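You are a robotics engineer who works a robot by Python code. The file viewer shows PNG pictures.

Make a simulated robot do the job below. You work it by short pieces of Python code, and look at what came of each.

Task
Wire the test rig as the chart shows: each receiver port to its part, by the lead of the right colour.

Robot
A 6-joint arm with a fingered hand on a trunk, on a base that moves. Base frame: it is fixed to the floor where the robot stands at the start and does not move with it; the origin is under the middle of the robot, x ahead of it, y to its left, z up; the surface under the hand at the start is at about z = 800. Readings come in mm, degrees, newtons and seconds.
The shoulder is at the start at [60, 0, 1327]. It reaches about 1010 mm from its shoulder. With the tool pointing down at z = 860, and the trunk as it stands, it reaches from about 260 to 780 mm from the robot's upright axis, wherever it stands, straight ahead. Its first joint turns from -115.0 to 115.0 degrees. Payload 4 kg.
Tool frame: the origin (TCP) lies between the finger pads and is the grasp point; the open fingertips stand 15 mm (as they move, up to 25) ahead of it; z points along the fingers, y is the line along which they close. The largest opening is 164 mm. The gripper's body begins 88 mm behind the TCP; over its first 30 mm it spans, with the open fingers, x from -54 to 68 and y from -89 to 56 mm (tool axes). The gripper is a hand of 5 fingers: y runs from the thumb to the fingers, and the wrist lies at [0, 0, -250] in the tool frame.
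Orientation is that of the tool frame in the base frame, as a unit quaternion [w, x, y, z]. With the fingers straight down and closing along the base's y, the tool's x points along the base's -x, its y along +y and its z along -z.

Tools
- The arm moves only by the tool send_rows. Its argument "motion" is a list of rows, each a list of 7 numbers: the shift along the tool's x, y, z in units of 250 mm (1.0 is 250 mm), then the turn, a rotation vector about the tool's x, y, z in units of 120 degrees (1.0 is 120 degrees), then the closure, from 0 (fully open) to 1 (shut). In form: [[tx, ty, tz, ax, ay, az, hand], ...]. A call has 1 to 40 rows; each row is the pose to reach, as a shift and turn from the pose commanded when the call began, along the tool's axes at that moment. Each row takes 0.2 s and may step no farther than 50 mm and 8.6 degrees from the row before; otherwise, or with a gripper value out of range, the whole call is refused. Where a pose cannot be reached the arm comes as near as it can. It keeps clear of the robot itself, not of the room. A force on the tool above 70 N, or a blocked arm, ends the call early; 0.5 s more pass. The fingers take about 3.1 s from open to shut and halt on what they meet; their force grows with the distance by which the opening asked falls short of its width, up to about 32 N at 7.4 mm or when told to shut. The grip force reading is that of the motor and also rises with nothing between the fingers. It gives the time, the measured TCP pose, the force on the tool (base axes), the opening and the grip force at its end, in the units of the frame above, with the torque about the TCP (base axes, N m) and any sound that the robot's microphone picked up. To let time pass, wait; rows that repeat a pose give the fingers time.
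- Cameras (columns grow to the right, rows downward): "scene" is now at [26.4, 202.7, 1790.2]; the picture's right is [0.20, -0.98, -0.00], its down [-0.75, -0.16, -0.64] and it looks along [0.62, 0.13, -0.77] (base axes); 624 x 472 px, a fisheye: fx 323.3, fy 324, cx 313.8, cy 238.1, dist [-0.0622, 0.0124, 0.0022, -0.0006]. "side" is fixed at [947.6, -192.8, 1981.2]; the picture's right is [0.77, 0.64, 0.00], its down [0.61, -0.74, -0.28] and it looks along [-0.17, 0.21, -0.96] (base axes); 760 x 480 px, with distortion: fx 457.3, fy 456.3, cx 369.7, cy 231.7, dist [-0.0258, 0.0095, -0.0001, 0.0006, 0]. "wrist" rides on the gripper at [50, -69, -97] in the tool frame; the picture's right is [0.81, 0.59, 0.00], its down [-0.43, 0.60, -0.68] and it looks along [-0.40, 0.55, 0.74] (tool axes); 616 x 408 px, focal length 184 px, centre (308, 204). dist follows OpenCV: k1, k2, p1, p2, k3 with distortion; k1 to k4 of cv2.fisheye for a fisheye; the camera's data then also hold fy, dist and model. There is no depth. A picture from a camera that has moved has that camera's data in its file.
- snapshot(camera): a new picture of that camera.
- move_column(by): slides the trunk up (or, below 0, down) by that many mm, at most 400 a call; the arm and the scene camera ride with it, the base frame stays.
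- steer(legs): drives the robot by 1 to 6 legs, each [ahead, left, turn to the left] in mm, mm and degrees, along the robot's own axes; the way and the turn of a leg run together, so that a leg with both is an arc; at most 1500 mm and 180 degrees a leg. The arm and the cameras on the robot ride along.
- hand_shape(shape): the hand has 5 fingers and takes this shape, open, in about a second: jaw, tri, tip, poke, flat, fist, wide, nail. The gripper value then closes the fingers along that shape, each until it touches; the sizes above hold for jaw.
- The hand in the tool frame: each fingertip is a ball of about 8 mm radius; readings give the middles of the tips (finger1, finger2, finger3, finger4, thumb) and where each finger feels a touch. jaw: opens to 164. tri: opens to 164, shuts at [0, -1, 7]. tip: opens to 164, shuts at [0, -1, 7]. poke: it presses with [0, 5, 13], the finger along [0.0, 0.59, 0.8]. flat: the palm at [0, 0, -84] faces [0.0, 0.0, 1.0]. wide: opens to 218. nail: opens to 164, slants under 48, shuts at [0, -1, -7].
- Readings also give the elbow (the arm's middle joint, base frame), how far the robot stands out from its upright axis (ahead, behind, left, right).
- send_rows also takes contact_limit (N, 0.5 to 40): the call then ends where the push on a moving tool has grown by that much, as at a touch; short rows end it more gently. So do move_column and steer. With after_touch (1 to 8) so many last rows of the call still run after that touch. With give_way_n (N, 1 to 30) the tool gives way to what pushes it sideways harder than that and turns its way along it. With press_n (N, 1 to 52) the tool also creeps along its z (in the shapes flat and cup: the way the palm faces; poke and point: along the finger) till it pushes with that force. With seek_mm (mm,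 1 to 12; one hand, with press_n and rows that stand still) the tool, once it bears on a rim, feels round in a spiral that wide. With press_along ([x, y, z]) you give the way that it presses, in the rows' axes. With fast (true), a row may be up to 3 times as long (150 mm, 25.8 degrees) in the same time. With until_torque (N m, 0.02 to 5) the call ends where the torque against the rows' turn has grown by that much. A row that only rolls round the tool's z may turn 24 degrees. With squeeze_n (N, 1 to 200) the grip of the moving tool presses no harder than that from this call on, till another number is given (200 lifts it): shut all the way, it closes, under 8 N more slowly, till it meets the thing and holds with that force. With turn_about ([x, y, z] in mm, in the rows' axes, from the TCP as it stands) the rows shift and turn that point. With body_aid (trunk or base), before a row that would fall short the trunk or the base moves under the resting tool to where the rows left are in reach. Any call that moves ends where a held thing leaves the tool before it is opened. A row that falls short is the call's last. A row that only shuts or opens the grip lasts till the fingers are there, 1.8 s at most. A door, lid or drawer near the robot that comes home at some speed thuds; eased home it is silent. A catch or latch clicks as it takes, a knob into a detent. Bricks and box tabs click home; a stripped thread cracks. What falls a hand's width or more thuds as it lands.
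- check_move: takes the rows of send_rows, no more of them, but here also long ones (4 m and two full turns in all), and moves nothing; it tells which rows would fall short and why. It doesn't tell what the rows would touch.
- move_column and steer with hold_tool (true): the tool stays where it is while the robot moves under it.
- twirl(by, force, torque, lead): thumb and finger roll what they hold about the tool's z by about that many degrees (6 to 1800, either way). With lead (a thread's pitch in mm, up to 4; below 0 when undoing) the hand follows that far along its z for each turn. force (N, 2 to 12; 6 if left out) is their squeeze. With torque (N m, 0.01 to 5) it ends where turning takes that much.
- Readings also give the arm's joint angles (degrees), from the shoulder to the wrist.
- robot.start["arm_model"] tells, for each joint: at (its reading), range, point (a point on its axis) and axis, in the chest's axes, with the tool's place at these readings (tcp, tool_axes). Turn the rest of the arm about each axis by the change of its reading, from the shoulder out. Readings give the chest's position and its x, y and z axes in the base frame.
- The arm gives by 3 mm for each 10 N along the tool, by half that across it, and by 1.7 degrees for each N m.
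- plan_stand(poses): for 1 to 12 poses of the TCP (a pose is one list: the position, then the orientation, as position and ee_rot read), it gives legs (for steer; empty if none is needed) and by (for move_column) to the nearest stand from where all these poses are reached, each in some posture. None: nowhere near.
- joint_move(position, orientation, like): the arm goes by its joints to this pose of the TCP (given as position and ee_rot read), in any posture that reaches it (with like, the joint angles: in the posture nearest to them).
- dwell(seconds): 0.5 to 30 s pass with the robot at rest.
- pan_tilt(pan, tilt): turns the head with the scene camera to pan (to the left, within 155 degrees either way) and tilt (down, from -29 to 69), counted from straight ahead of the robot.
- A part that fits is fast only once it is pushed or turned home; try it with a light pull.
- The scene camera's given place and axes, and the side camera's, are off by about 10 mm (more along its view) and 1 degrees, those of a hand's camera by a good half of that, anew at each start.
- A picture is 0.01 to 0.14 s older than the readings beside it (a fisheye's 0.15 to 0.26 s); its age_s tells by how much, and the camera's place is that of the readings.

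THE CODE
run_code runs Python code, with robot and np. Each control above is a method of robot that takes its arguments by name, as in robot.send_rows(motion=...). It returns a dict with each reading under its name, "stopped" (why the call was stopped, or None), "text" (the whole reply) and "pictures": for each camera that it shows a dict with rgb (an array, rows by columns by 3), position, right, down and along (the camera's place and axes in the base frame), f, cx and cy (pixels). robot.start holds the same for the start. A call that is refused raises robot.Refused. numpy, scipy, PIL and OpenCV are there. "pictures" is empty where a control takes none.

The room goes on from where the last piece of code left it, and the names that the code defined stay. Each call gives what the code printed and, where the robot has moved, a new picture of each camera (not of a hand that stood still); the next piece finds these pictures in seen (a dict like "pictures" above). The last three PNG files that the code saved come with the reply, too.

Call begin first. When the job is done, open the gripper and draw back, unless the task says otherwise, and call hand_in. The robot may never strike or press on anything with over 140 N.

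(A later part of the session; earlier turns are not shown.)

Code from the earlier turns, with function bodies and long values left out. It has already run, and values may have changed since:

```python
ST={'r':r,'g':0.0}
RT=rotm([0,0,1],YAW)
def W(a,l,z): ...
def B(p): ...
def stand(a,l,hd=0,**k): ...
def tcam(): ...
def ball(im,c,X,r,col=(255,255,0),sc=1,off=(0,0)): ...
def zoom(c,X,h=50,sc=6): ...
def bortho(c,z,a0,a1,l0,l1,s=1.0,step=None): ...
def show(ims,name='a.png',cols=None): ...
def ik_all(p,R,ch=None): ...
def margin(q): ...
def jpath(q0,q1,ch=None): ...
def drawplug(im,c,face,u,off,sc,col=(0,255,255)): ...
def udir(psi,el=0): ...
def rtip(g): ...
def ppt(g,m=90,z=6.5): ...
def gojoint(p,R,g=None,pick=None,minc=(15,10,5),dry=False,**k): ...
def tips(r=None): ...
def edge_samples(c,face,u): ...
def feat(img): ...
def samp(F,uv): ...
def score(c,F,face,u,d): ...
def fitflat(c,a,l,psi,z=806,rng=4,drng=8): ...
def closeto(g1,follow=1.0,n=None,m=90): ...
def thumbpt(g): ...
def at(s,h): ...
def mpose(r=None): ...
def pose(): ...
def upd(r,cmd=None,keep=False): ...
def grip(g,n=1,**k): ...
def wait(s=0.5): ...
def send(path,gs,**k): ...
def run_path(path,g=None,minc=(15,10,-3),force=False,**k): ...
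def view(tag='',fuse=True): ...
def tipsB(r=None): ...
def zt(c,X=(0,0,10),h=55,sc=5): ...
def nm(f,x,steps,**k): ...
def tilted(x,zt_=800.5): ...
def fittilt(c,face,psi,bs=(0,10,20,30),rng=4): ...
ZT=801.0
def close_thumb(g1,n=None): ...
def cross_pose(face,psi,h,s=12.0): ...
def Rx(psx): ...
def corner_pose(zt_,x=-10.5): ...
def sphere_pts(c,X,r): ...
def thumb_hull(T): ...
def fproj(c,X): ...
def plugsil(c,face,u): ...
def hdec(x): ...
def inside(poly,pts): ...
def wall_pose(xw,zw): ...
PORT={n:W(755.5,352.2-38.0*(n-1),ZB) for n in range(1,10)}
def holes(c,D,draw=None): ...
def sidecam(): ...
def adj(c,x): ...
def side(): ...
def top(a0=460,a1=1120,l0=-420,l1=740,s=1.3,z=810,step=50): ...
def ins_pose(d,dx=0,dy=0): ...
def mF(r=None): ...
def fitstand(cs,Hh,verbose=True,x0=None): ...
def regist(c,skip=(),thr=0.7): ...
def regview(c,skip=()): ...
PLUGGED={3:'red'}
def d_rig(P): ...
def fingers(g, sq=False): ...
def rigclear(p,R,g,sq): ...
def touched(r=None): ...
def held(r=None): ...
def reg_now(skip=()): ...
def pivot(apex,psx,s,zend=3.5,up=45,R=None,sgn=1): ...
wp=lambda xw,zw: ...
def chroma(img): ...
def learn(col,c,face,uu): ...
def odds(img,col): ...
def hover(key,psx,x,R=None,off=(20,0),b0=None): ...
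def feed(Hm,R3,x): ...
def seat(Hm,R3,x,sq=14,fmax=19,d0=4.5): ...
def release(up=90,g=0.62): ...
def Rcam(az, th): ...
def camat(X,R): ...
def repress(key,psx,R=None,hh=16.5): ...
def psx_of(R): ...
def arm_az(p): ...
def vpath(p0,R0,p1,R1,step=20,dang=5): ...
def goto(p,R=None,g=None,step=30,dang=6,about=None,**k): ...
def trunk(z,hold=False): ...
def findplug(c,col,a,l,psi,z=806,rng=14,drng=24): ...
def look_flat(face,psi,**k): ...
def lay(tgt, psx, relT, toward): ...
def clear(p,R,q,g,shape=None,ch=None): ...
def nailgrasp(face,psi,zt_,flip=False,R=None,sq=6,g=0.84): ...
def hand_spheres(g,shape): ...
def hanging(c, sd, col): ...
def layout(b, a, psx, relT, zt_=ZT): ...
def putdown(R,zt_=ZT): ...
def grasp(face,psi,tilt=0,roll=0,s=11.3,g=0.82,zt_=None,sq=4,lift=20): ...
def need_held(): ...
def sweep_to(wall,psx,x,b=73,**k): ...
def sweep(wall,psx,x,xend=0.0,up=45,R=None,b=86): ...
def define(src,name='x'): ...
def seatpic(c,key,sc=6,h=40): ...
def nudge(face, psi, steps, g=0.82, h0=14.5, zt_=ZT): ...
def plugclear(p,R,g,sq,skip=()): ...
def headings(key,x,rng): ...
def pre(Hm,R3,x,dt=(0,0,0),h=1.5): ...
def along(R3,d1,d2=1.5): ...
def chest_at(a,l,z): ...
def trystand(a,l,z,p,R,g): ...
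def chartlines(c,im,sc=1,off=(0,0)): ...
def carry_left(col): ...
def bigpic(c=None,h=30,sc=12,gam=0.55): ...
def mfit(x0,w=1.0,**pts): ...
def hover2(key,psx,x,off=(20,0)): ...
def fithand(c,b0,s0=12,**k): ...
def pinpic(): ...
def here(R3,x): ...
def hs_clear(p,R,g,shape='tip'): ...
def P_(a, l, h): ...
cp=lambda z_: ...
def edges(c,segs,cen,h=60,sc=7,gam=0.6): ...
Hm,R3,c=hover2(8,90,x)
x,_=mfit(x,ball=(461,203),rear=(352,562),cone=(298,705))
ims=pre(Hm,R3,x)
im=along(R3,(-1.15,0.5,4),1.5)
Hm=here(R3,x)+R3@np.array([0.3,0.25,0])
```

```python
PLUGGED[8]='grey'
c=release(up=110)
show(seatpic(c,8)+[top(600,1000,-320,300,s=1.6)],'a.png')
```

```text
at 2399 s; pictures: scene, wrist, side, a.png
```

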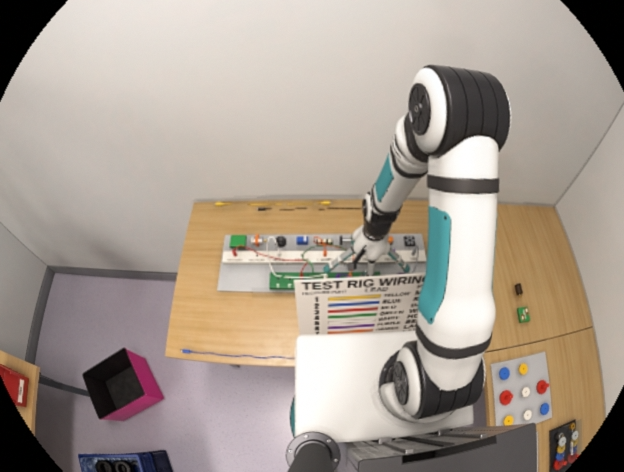

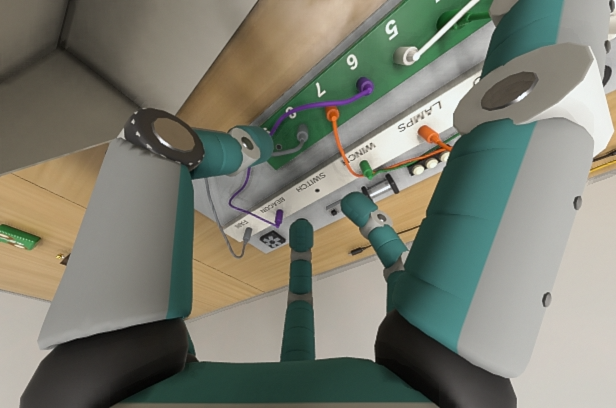

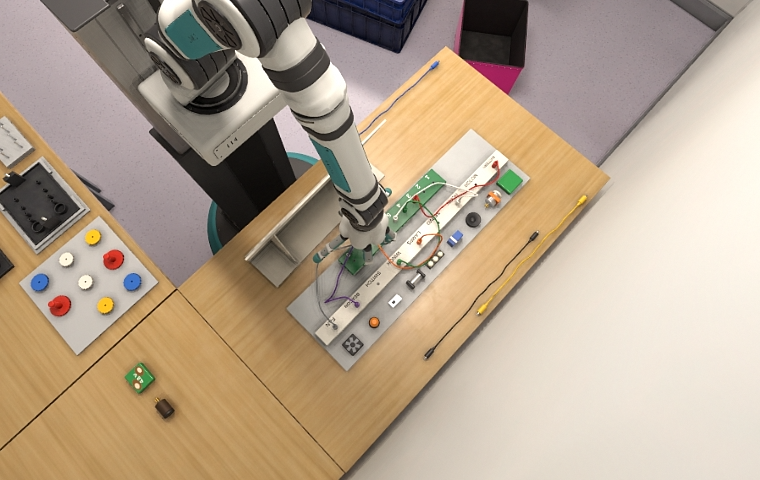

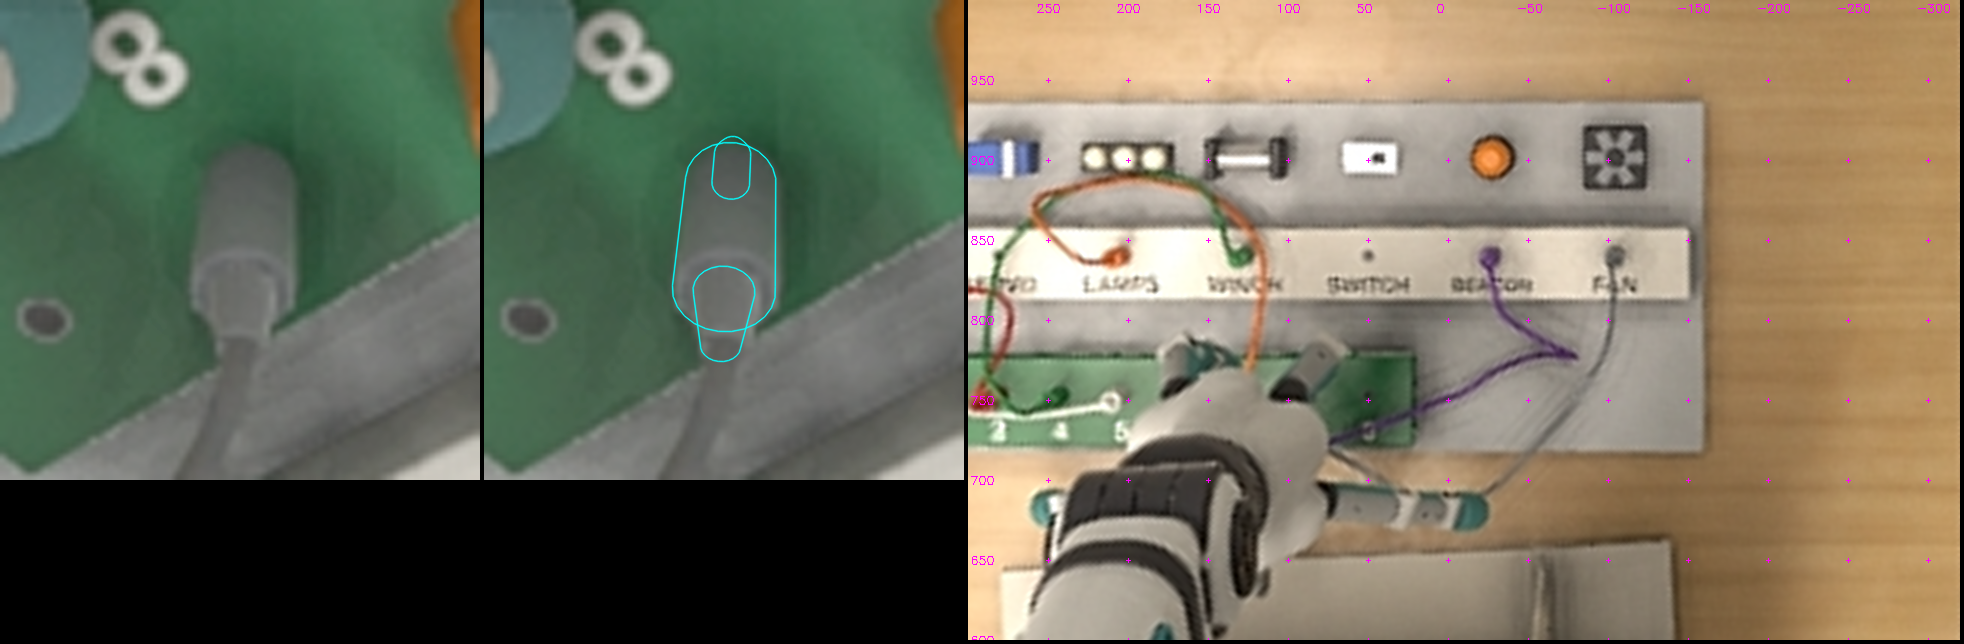

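```python
for g in (0,0.3,0.5,0.6,0.7,0.8,0.85):
    S=hand_spheres(g,'tip');i=(S[:,1]+S[:,3]).argmax();T=fingers(g,False)[0];low=T[T[:,2]>T[:,2].max()-1.5]
    print(g,'ymax',round((S[:,1]+S[:,3]).max(),1),S[i].round(0),'ymin',round((S[:,1]-S[:,3]).min(),1),'tips',low[:,:3].round(0).tolist())
```

```text
0 ymax 80.8 [53. 73.  7.  8.] ymin -98.0 tips [[53.0, 73.0, 6.0], [-53.0, 73.0, 6.0], [0.0, -90.0, 6.0]]
0.3 ymax 67.4 [ 41.  56. -40.  11.] ymin -94.0 tips [[38.0, 53.0, 6.0], [-38.0, 53.0, 6.0], [0.0, -65.0, 6.0]]
0.5 ymax 60.8 [ 36.  50. -40.  11.] ymin -94.0 tips [[29.0, 40.0, 6.0], [-29.0, 40.0, 6.0], [0.0, -49.0, 6.0]]
0.6 ymax 57.4 [ 34.  46. -40.  11.] ymin -94.0 tips [[24.0, 33.0, 6.0], [-24.0, 33.0, 6.0], [0.0, -41.0, 6.0]]
0.7 ymax 56.0 [   0.    0. -115.   56.] ymin -94.0 tips [[19.0, 26.0, 6.0], [-19.0, 26.0, 6.0], [0.0, -33.0, 6.0]]
0.8 ymax 56.0 [   0.    0. -115.   56.] ymin -94.0 tips [[14.0, 20.0, 6.0], [-14.0, 20.0, 6.0], [0.0, -24.0, 6.0]]
0.85 ymax 56.0 [   0.    0. -115.   56.] ymin -94.0 tips [[12.0, 16.0, 6.0], [-12.0, 16.0, 6.0], [0.0, -20.0, 6.0]]
at 2399 s; pictures: none, as the robot has not moved
```

```python
ST['col']='black'
R=Rx(90);goto(W(900,40,990),R,step=15,g=0.7)
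goto(W(1015,20,900),R,step=12,g=0.7);goto(W(1025,20,850),R,step=8,g=0.7);wait();c=view()
face,psi,sc=fitflat(c,1051,0,270,rng=6,drng=8);print(B(face),psi,sc)
im,off=zoom(c,face-10*udir(psi),42,5);drawplug(im,c,face,udir(psi),off,5)
show([im,bortho(c,803,960,1120,-80,220,3,20)],'a.png')
```

```text
[1051.5    3.3  806. ] 271.3061801409706 0.12627301766856838
at 2407 s; pictures: scene, wrist, side, a.png
```

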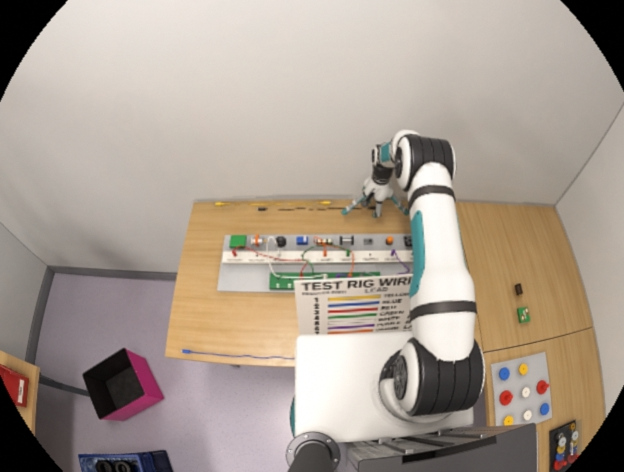

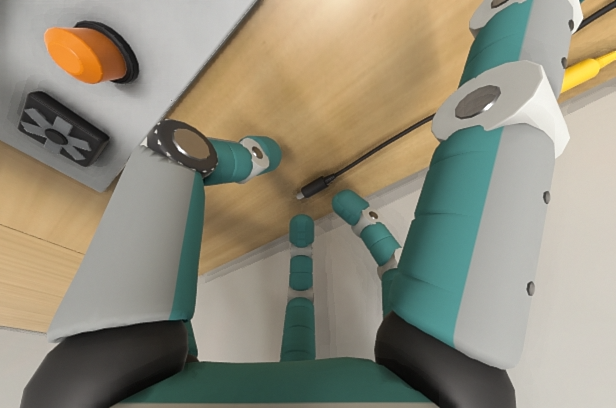

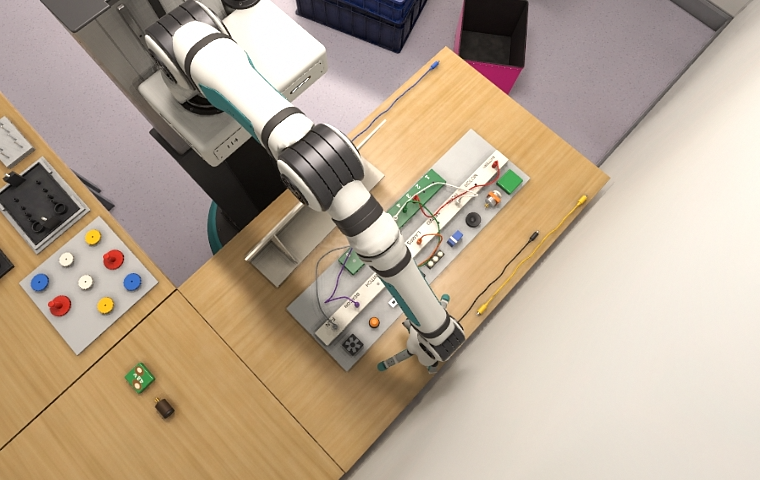

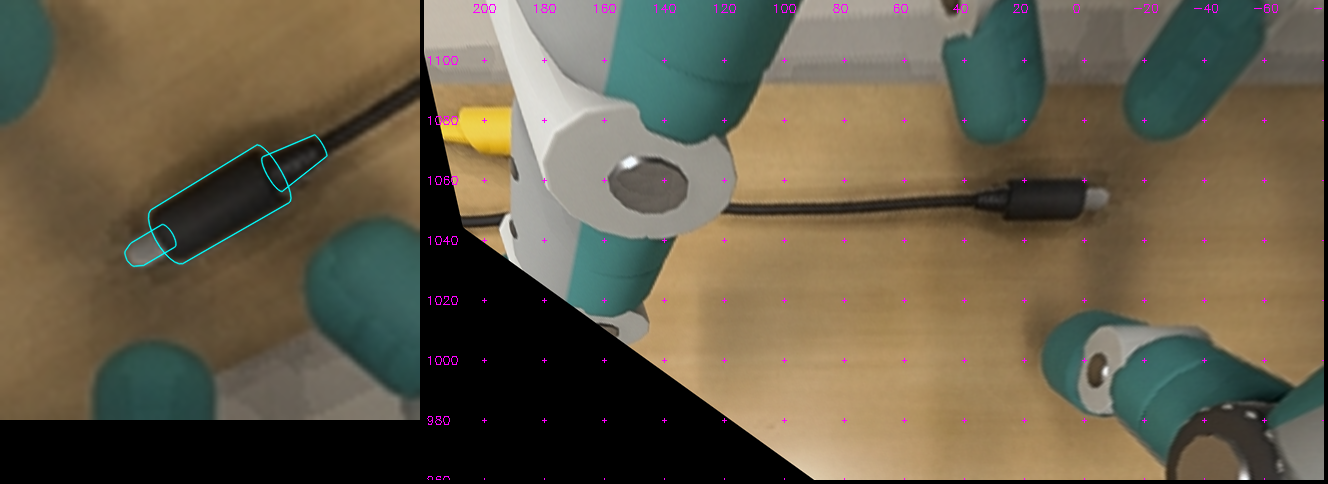

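```python
g=0.65;R=Rx(90);grip(g,2,squeeze_n=200);T=np.array(ST['r']['fingertips']);print(T)
FG=(T[1]+T[2])/2;TH=T[4]
ST['minc']=(10,3,-10)
lc=18+abs(T[1][0])
goto(P_(1068,lc,30),R,step=6);goto(P_(1068,lc,14),R,step=3,contact_limit=4)
r=goto(P_(1068,lc,6),R,step=1.0,contact_limit=2.5);print(tipsB()[[1,2,4]])
p,_=pose();zlow=p[2]+1.2;goto(np.r_[p[:2],zlow],R,step=1);wait();print(tipsB()[[1,2,4]],mF())
ims=[zt(view(fuse=False),h=70,sc=4)]
q=P_(1017,lc,0);q[2]=zlow;print('rig',rigclear(q,R,g,False))
r=goto(q,R,step=3,contact_limit=5);wait();ims.append(zt(view(fuse=False),h=70,sc=4))
p,_=pose();goto(p+RT@np.array([2,0,5]),R,step=2);goto(p+RT@np.array([2,0,36]),R,step=6);wait();c=view()
ST['minc']=None
show(ims+[bortho(c,803,940,1100,-60,160,3,20)],'a.png')
```

```text
[[ 111.8  -35.6   -9.9]
 [  22.    30.8    7.5]
 [ -21.4   29.1    7. ]
 [-111.4  -35.8  -10.1]
 [   0.   -37.4    6.3]]
STOPPED stopped in row 8: the force on the tool changed by as much as was aske
[[1067.8   59.9  810.4]
 [1066.5   17.5  809.7]
 [1000.2   38.2  809.8]]
[[1067.7   59.4  808.7]
 [1066.9   17.7  809.8]
 [1000.9   39.2  809.8]] [0.5 0.3 1.7]
rig [ 0.8 16.2]
at 2423 s; pictures: scene, wrist, side, a.png
```

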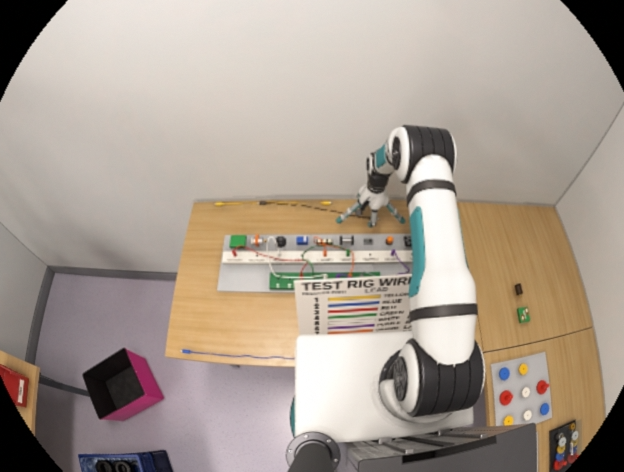

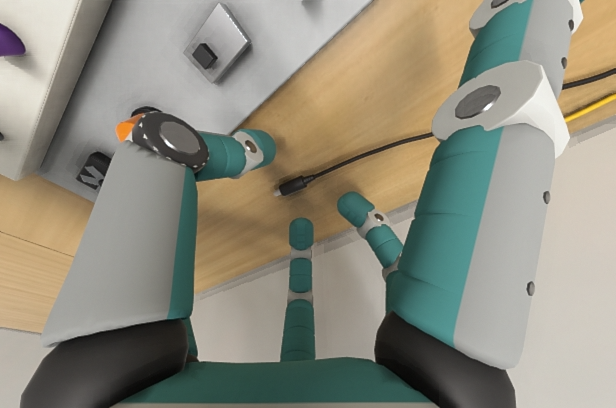

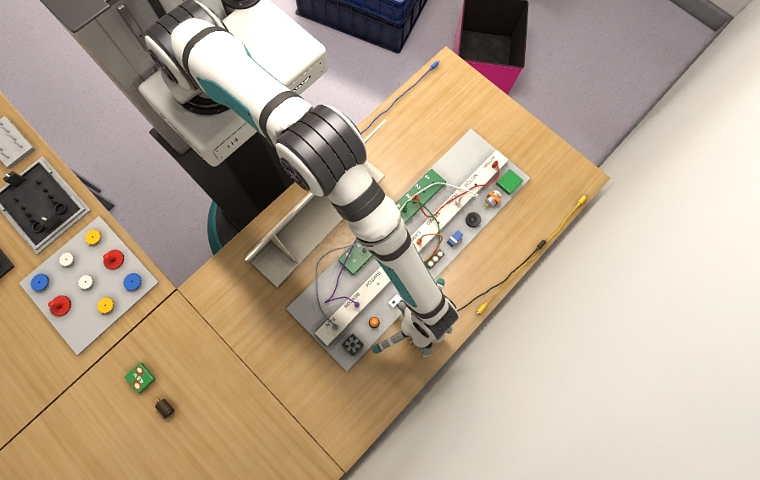

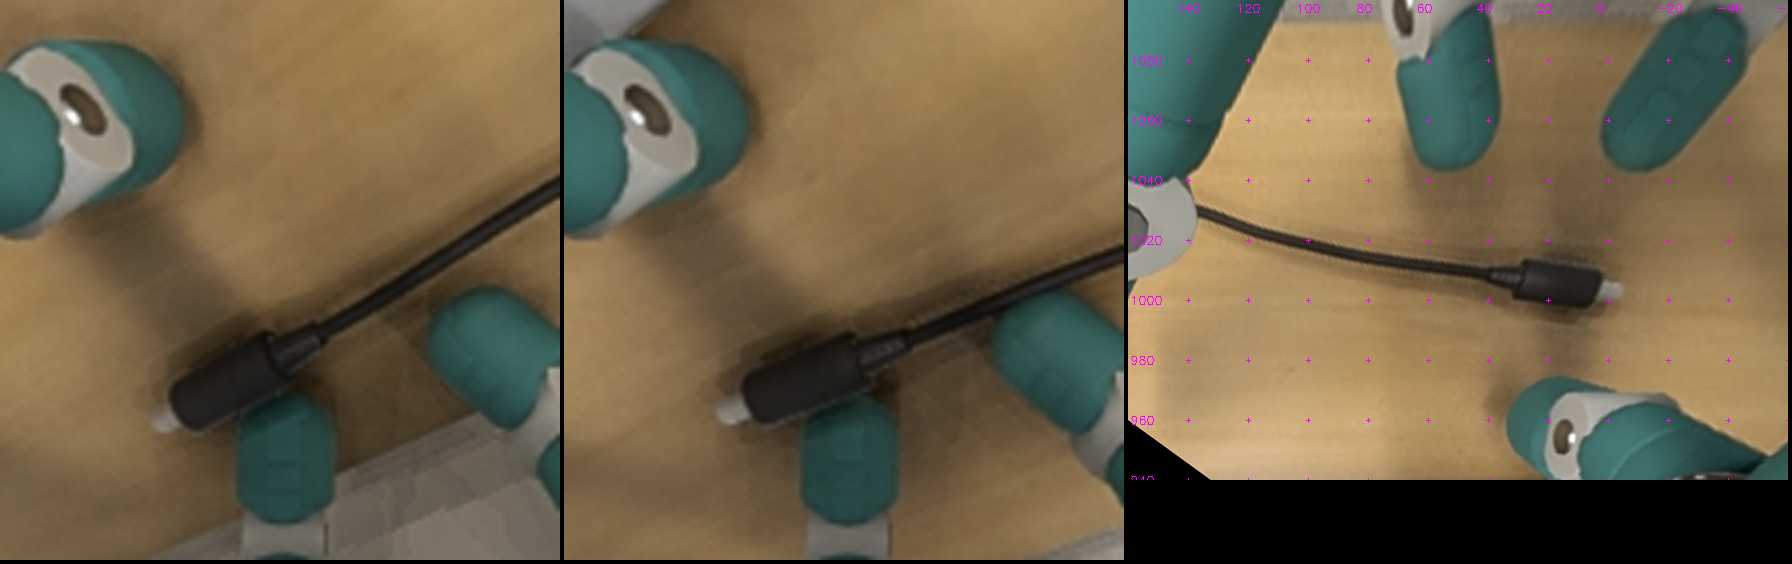

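```python
show([top(900,1120,-100,700,s=2.2,z=804)],'a.png')
```

```text
at 2423 s; pictures: a.png
```

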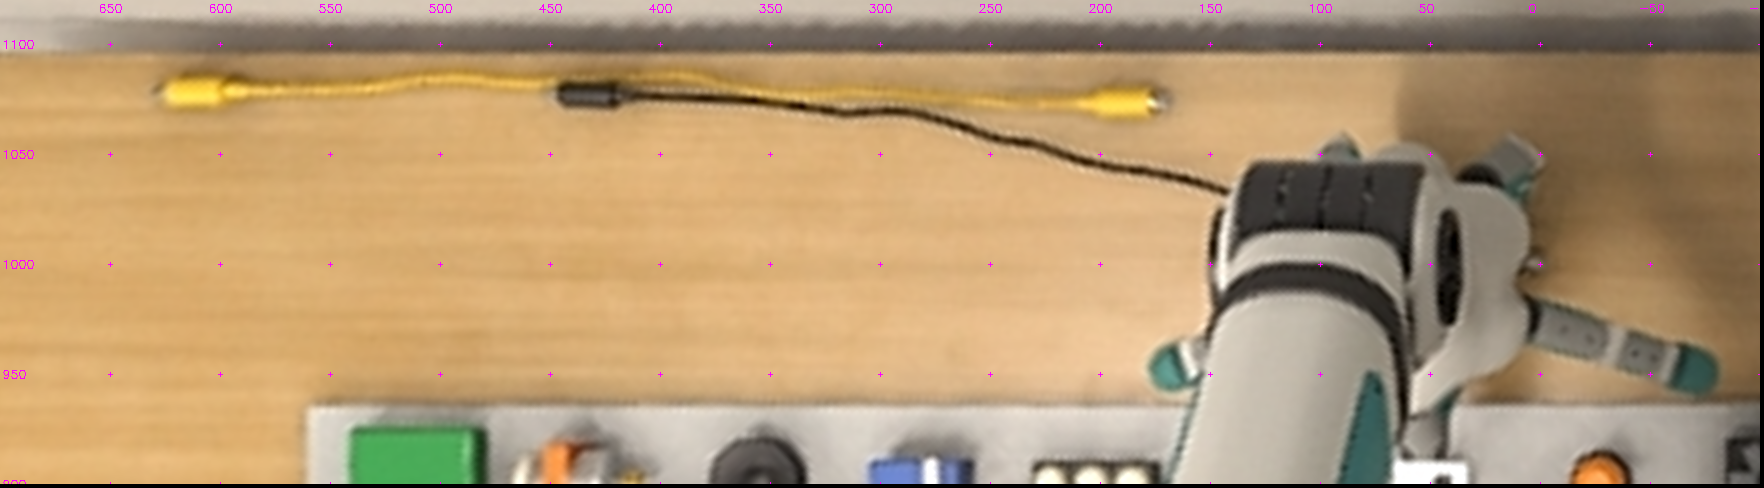

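```python
p,R=pose();goto(W(960,30,960),R,step=12,g=0.72)
goto(W(900,60,990),Rx(0),step=12,dang=7)
stand(311,215)
goto(W(960,30,960),Rx(300),step=12,dang=7);goto(W(975,20,900),Rx(264),step=12,dang=5);print(ST['r']['joint angles'])
ST['minc']=(10,3,-10)
face,psi,im=look_flat(W(1003,5,806),263,rng=4,drng=8)
print(ST['r']['joint angles'],clear(*pose(),np.array(ST['r']['joint angles'],float),0.82))
show([im],'a.png')
```

```text
stand [308.2 224.9] 0.2999999999999998 None
[18.8, 64.7, 0.0, 73.4, 0.3, 42.0, 167.1]
Traceback (most recent call last):
  File "code232", line 6, in <module>
    face,psi,im=look_flat(W(1003,5,806),263,rng=4,drng=8)
                ~~~~~~~~~^^^^^^^^^^^^^^^^^^^^^^^^^^^^^^^^
  File "code65", line 6, in look_flat
    face,psi,im=_lf(face,psi,**k);ST['flat']=(face,psi);return face,psi,im
                ~~~^^^^^^^^^^^^^^
  File "code54", line 6, in look_flat
    goto(np.r_[mid[:2],z+h]-R@np.array([0,7,0]),R,step=12,g=g);wait();c=view()
    ~~~~^^^^^^^^^^^^^^^^^^^^^^^^^^^^^^^^^^^^^^^^^^^^^^^^^^^^^^
  File "code64", line 14, in goto
    r=run_path(vpath(p0,R0,p,R,step,dang) if big else interp(p0,R0,p,R,step,dang,about),g,**k)
RuntimeError: path not ok: clear [182.    1.9  33. ] err 0.0000 jump 3 q [ 18.1  77.2   0.   56.8   0.   45.9 169.2]
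at 2437 s; pictures: scene, wrist, side
```

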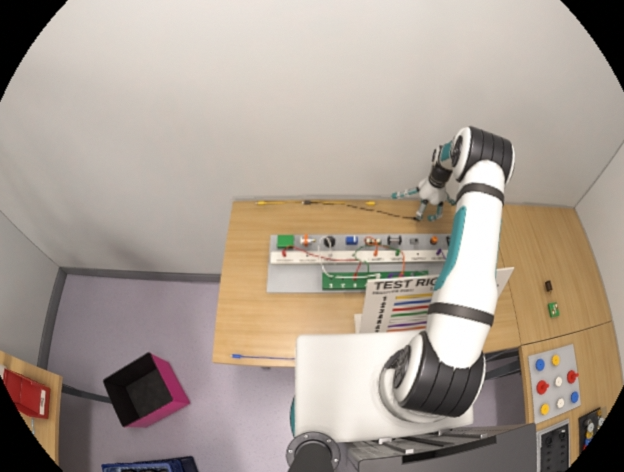

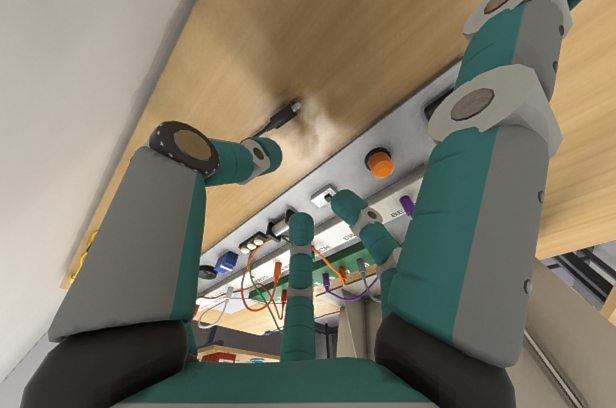

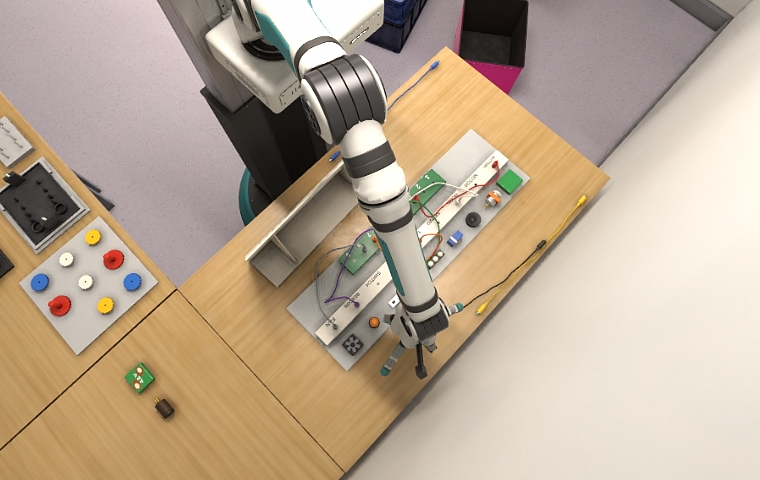

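```python
R=Rx(263);goto(W(994,17,846),R,step=10,g=0.72);wait();c=view()
face,psi,sc=fitflat(c,1003,5,263,rng=4,drng=8);print(B(face),psi,sc)
im,off=zoom(c,face-10*udir(psi),42,5);drawplug(im,c,face,udir(psi),off,5)
q=np.array(ST['r']['joint angles'],float);print(q)
Rg=Rx(psi);pg=np.r_[(face-11.8*udir(psi))[:2],ZT+9]-Rg@np.array([0,-1.4,6.5]);print(clear(pg,Rg,q,0.82))
show([im],'a.png')
```

```text
[1002.6   10.   806. ] 259.7666521774619 0.12873109093512783
[ 18.7  74.4   0.   63.2   0.4  42.3 168.2]
[184.3  13.7   1.5]
at 2439 s; pictures: scene, wrist, side, a.png
```

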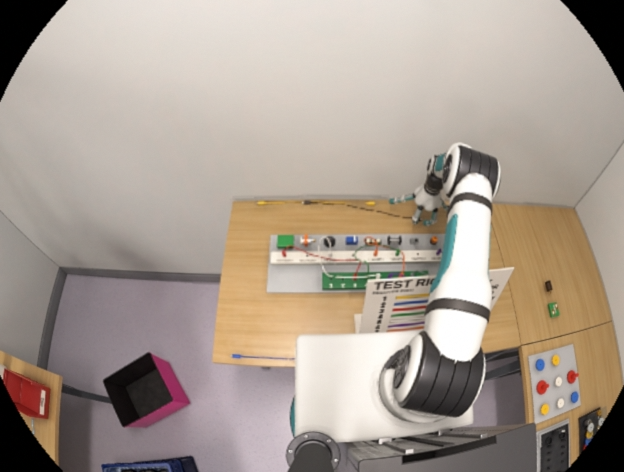

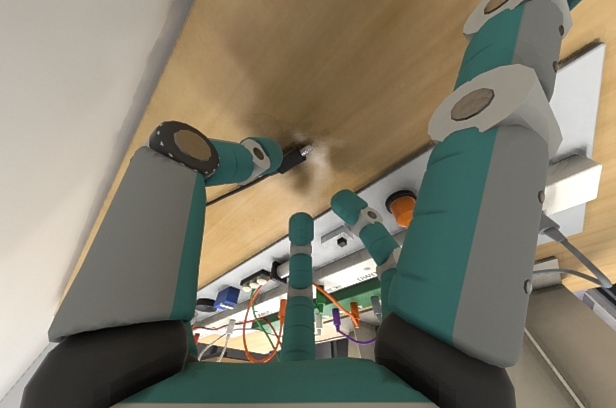

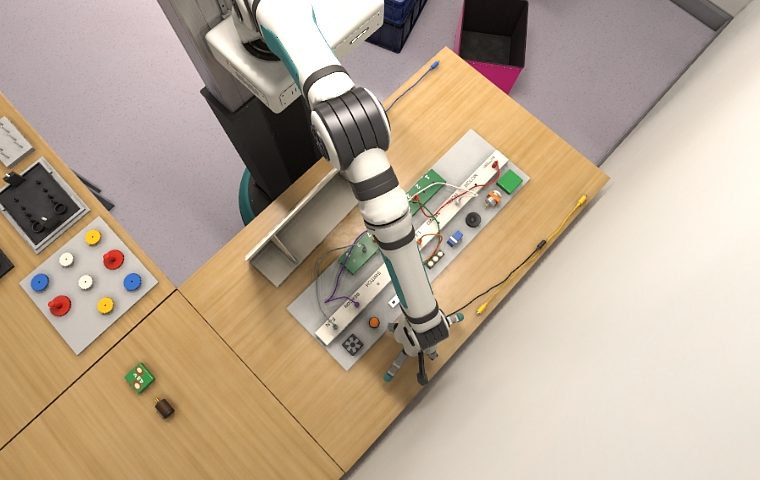

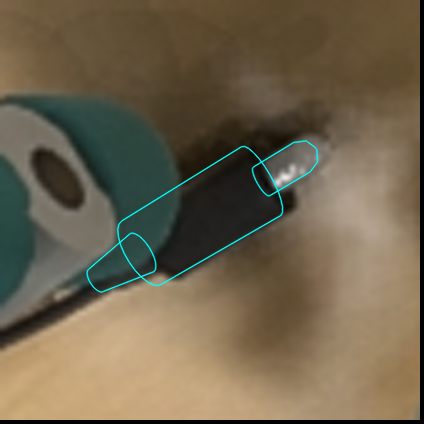

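```python
face=face+2.3*udir(psi);psi=262
x,ims=grasp(face,psi,s=12.0,lift=14)
show(ims+[top(900,1120,-100,700,s=1.0,z=804)],'a.png',cols=2)
```

```text
rig clear [ 0.5 17. ] [0.5 4. ]
STOPPED stopped in row 8: the force on the tool changed by as much as was aske
tips down at [7.5 7.3 7. ]
gap 6.8 ff 4.2 F [1.0, 0.7, -0.4] tips [[97.8, -31.8, 0.0], [7.2, 10.1, 6.9], [-8.0, 10.9, 7.1], [-98.3, -32.0, -0.1], [0.0, -11.6, 6.6]] touch [None, [6.3, 7.0, 8.8], [-6.9, 5.9, 9.0], None, [0.3, -6.4, 8.5]] stop None
at 2448 s; pictures: scene, wrist, side, a.png
```

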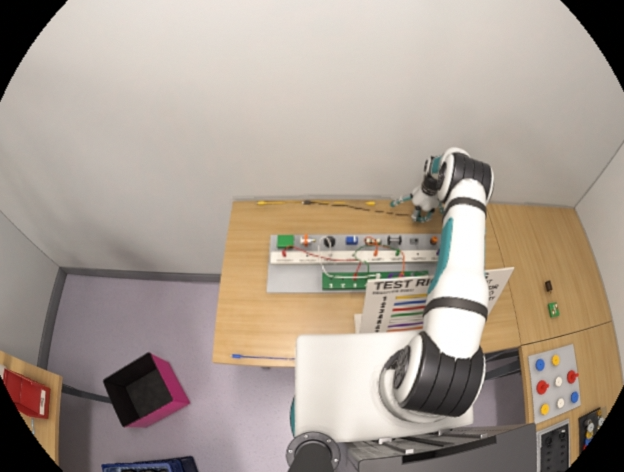

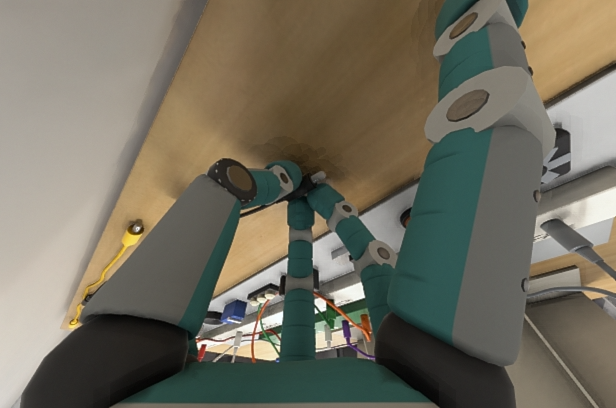

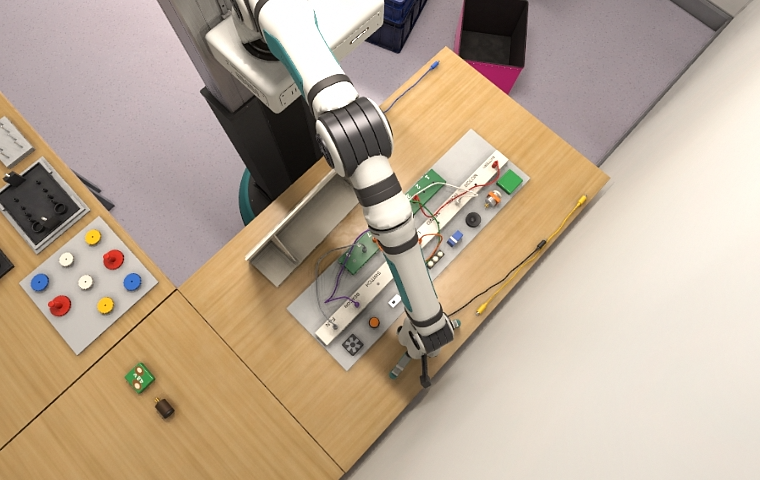

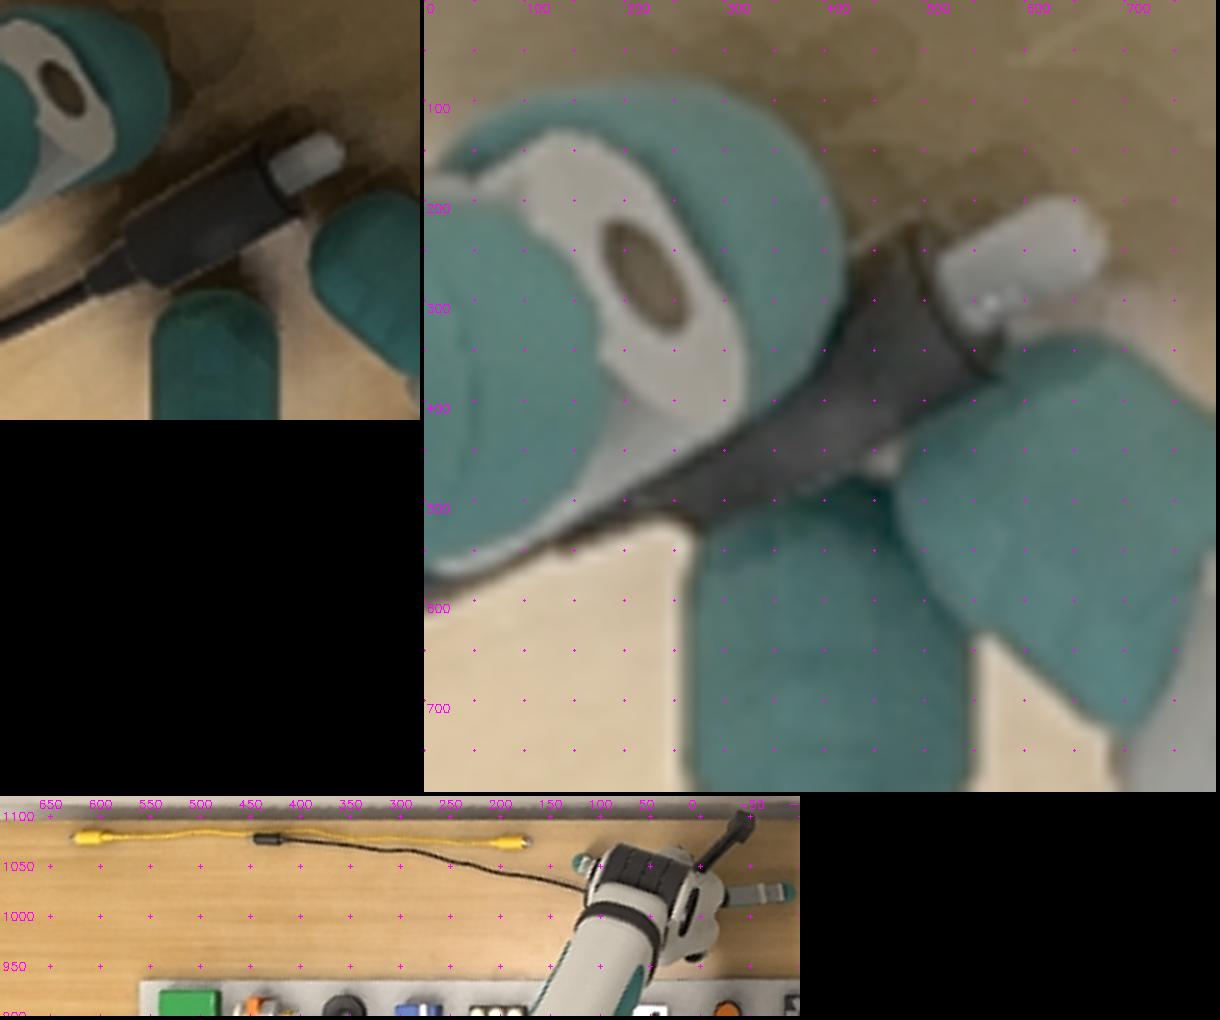

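```python
x,im0=mfit([0,0,0,12,0],ball=(640,243),face=(533,298),rear=(232,468))
p,R=pose();goto(p+40*udir(264),R,step=4);wait();tips()
im1=bigpic(view(fuse=False),h=36,sc=11)
show([im0,im1,top(900,1120,-100,700,s=1.9,z=804)],'a.png',cols=2)
```

```text
mfit [ 0.5  1.8  4.6 11.   0.7] 1.2 tip [21.   0.  11.3] centre [-0.  -0.6 11.1]
gap 6.9 ff 4.6 F [0.1, 0.7, -0.2] tips [[97.8, -31.8, 0.0], [7.1, 10.8, 6.9], [-7.6, 10.1, 6.8], [-98.3, -32.0, -0.1], [-0.2, -12.8, 7.3]] touch [None, [7.0, 5.6, 8.6], [-6.3, 4.8, 8.3], None, [0.9, -6.9, 9.1]] stop None
at 2450 s; pictures: scene, wrist, side, a.png
```

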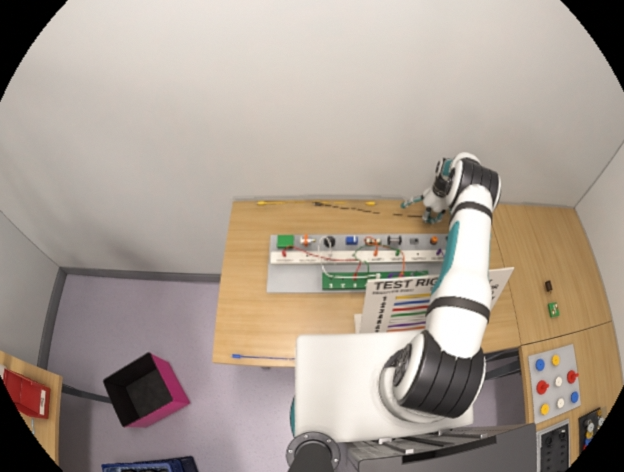

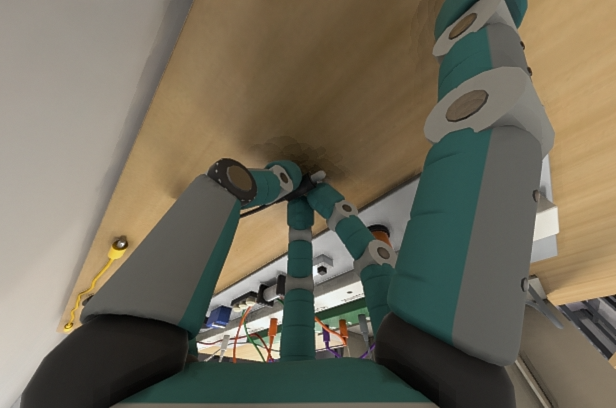

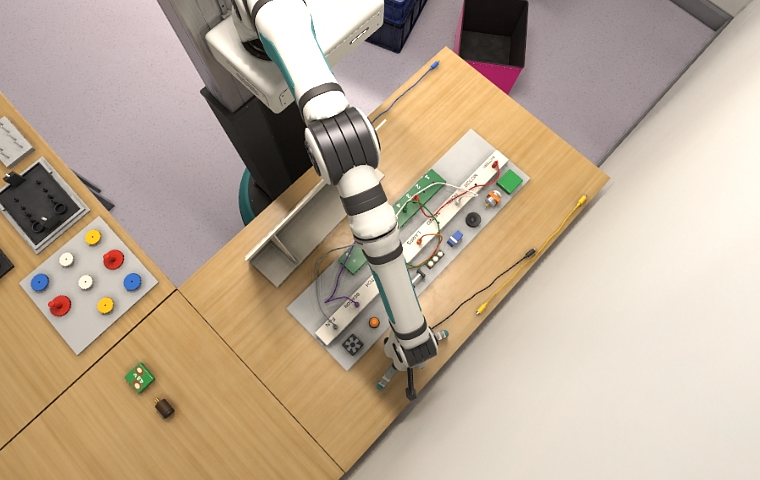

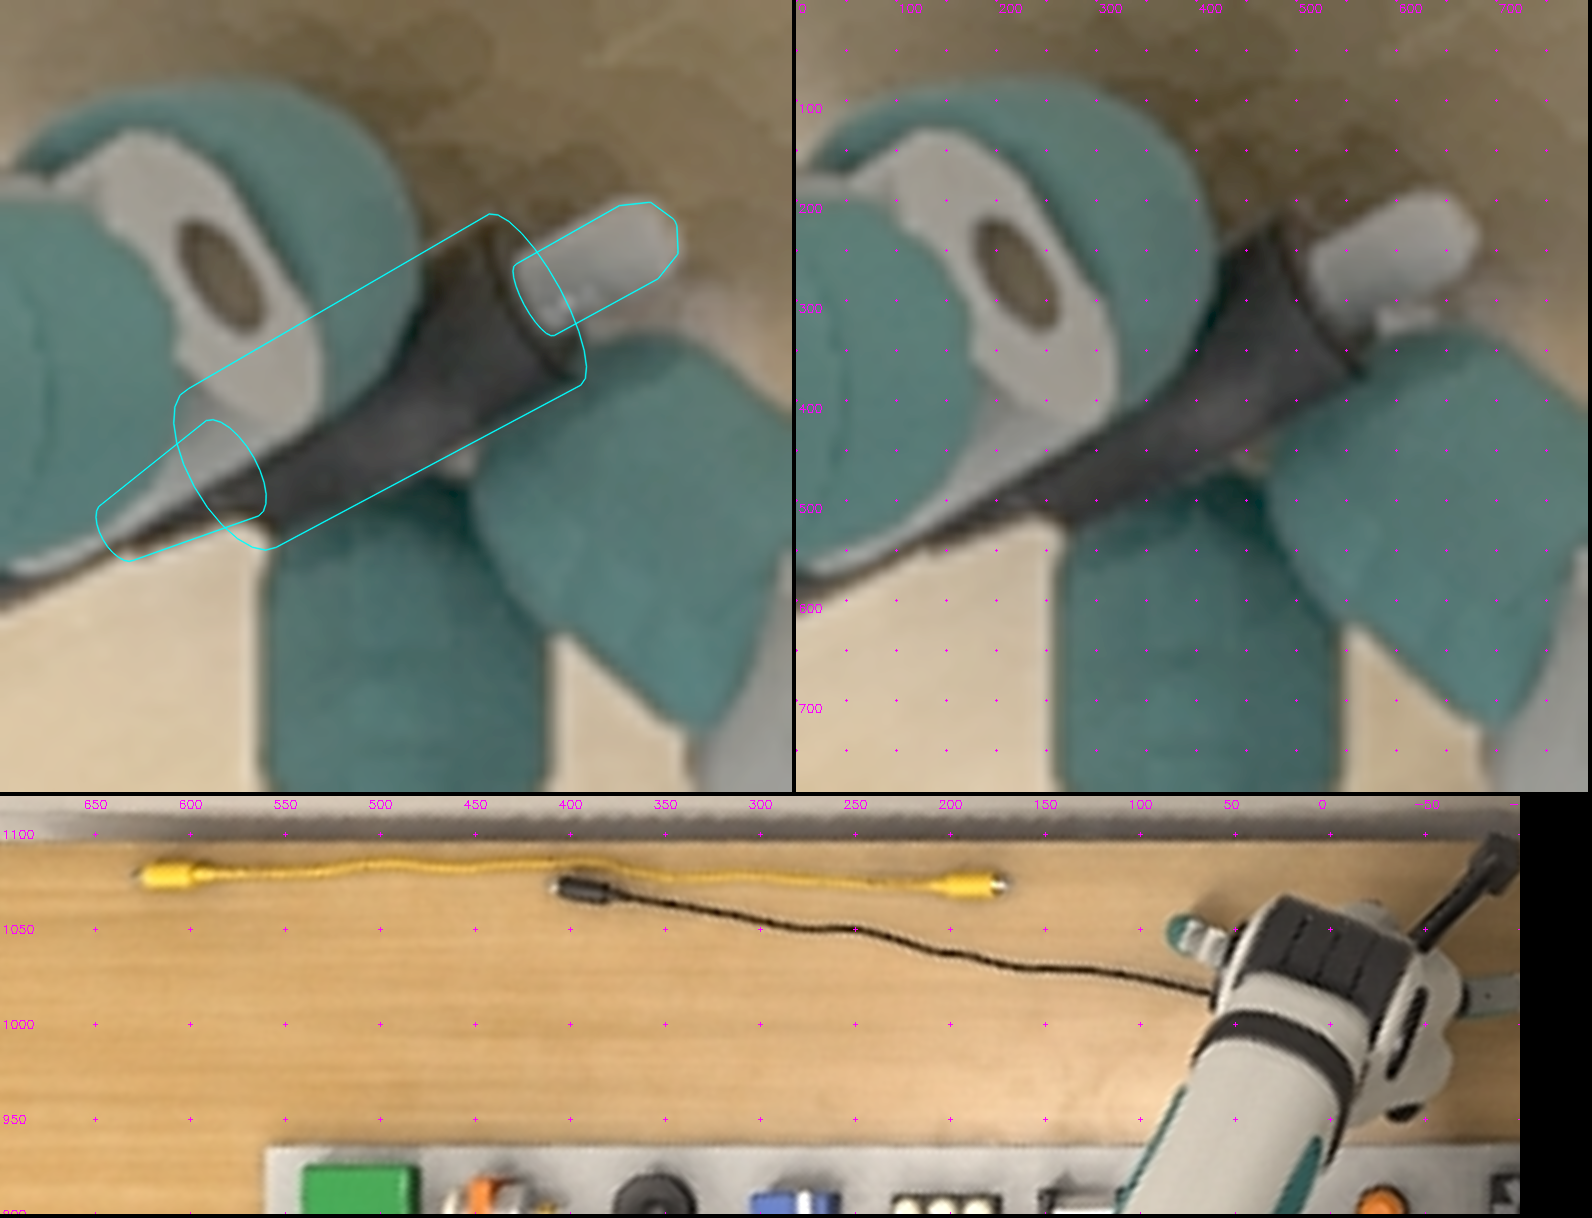

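```python
p,R=pose();z=p[2]
goto(W(988,-105,z),R,step=6);need_held()
stand(311,125,hold_tool=True);need_held();print(B(pose()[0]),B(mpose()[0]),ST['r']['joint angles'])
goto(W(978,-190,z),R,step=6);need_held();tips()
show([top(560,1120,-600,500,s=1.4,z=804)],'a.png')
```

```text
stand [312.  123.7] 0.20000000000000018 None
[ 988.5 -103.4  828.5] [ 988.5 -103.4  828.5] [20.7, 77.0, 0.0, 60.9, 0.5, 42.2, 167.4]
gap 7.5 ff 4.1 F [-1.0, 1.0, -0.4] tips [[97.8, -31.8, 0.0], [7.1, 10.8, 6.9], [-7.6, 10.1, 6.8], [-98.3, -32.0, -0.1], [-0.2, -12.8, 7.3]] touch [None, [7.9, 4.5, 9.3], [-7.0, 4.9, 9.3], None, [-0.3, -7.0, 8.9]] stop None
at 2460 s; pictures: scene, wrist, side, a.png
```

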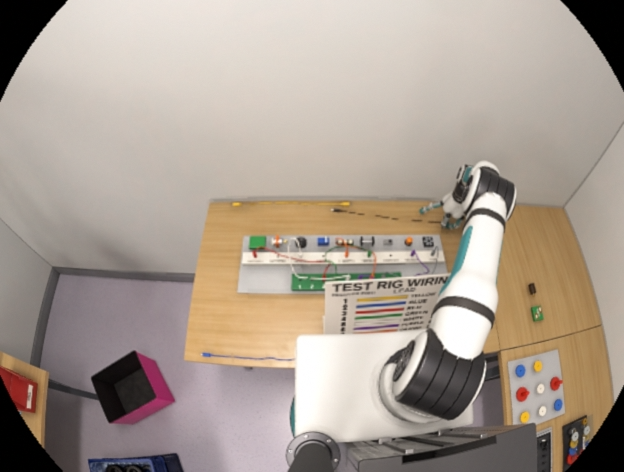

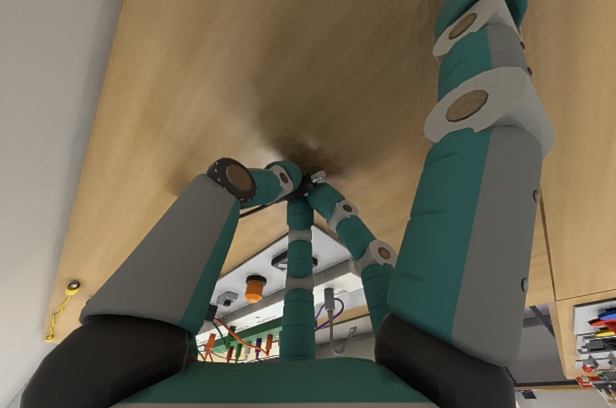

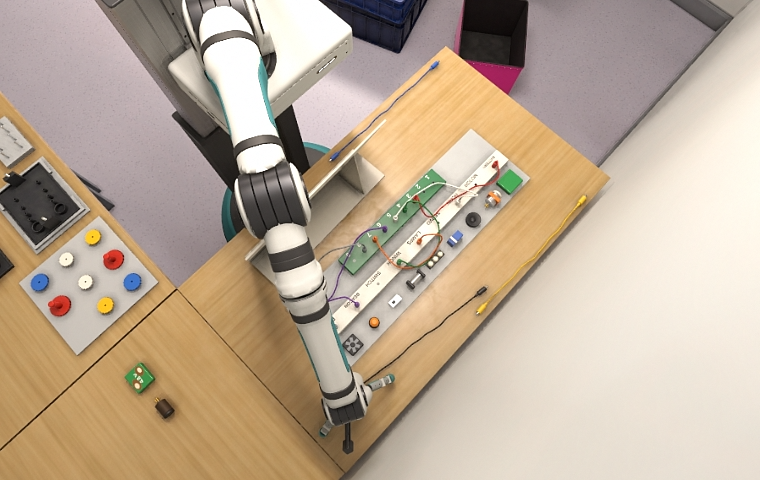

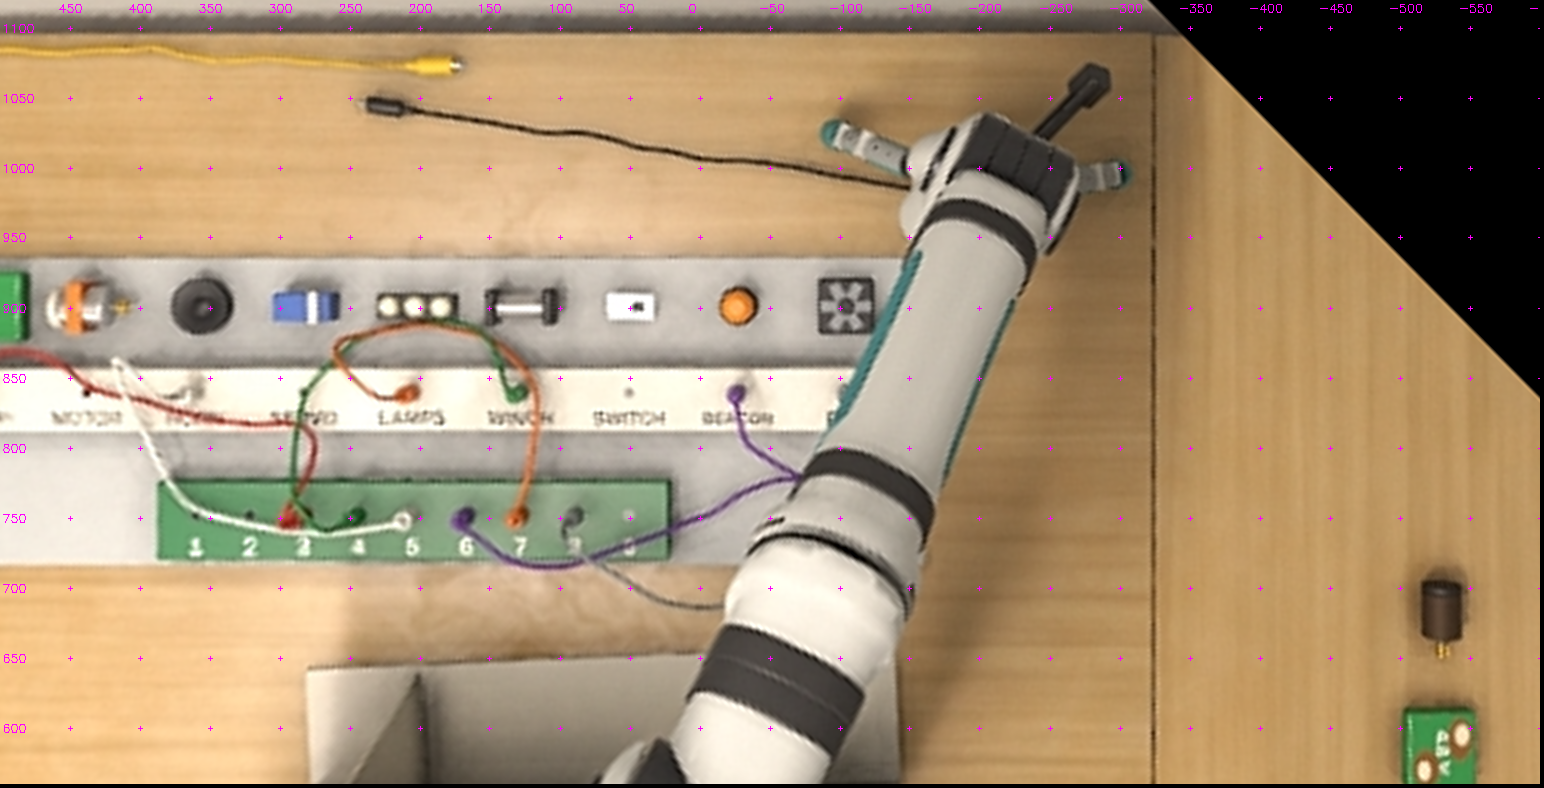

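```python
stand(311,52,hold_tool=True);need_held()
goto(W(950,-285,z),Rx(258),step=6);need_held()
goto(W(903,-400,z),Rx(252),step=6);need_held();print(ST['r']['joint angles'])
p,R=pose();goto(np.r_[p[:2],ZT+16],R,step=1.5,contact_limit=2.5,minc=(10,5,-10));print(tipsB()[[1,2,4],2]-ZT)
grip(0.72,3,squeeze_n=200);p,R=pose();goto(p+[0,0,80],R,step=8)
show([top(560,1120,-600,500,s=1.4,z=804)],'a.png')
```

```text
stand [316.4  49.5] 0.5 None
[40.9, 85.1, 0.0, 43.8, 0.0, 51.3, 157.7]
[9.1 8.7 8.7]
at 2477 s; pictures: scene, wrist, side, a.png
```

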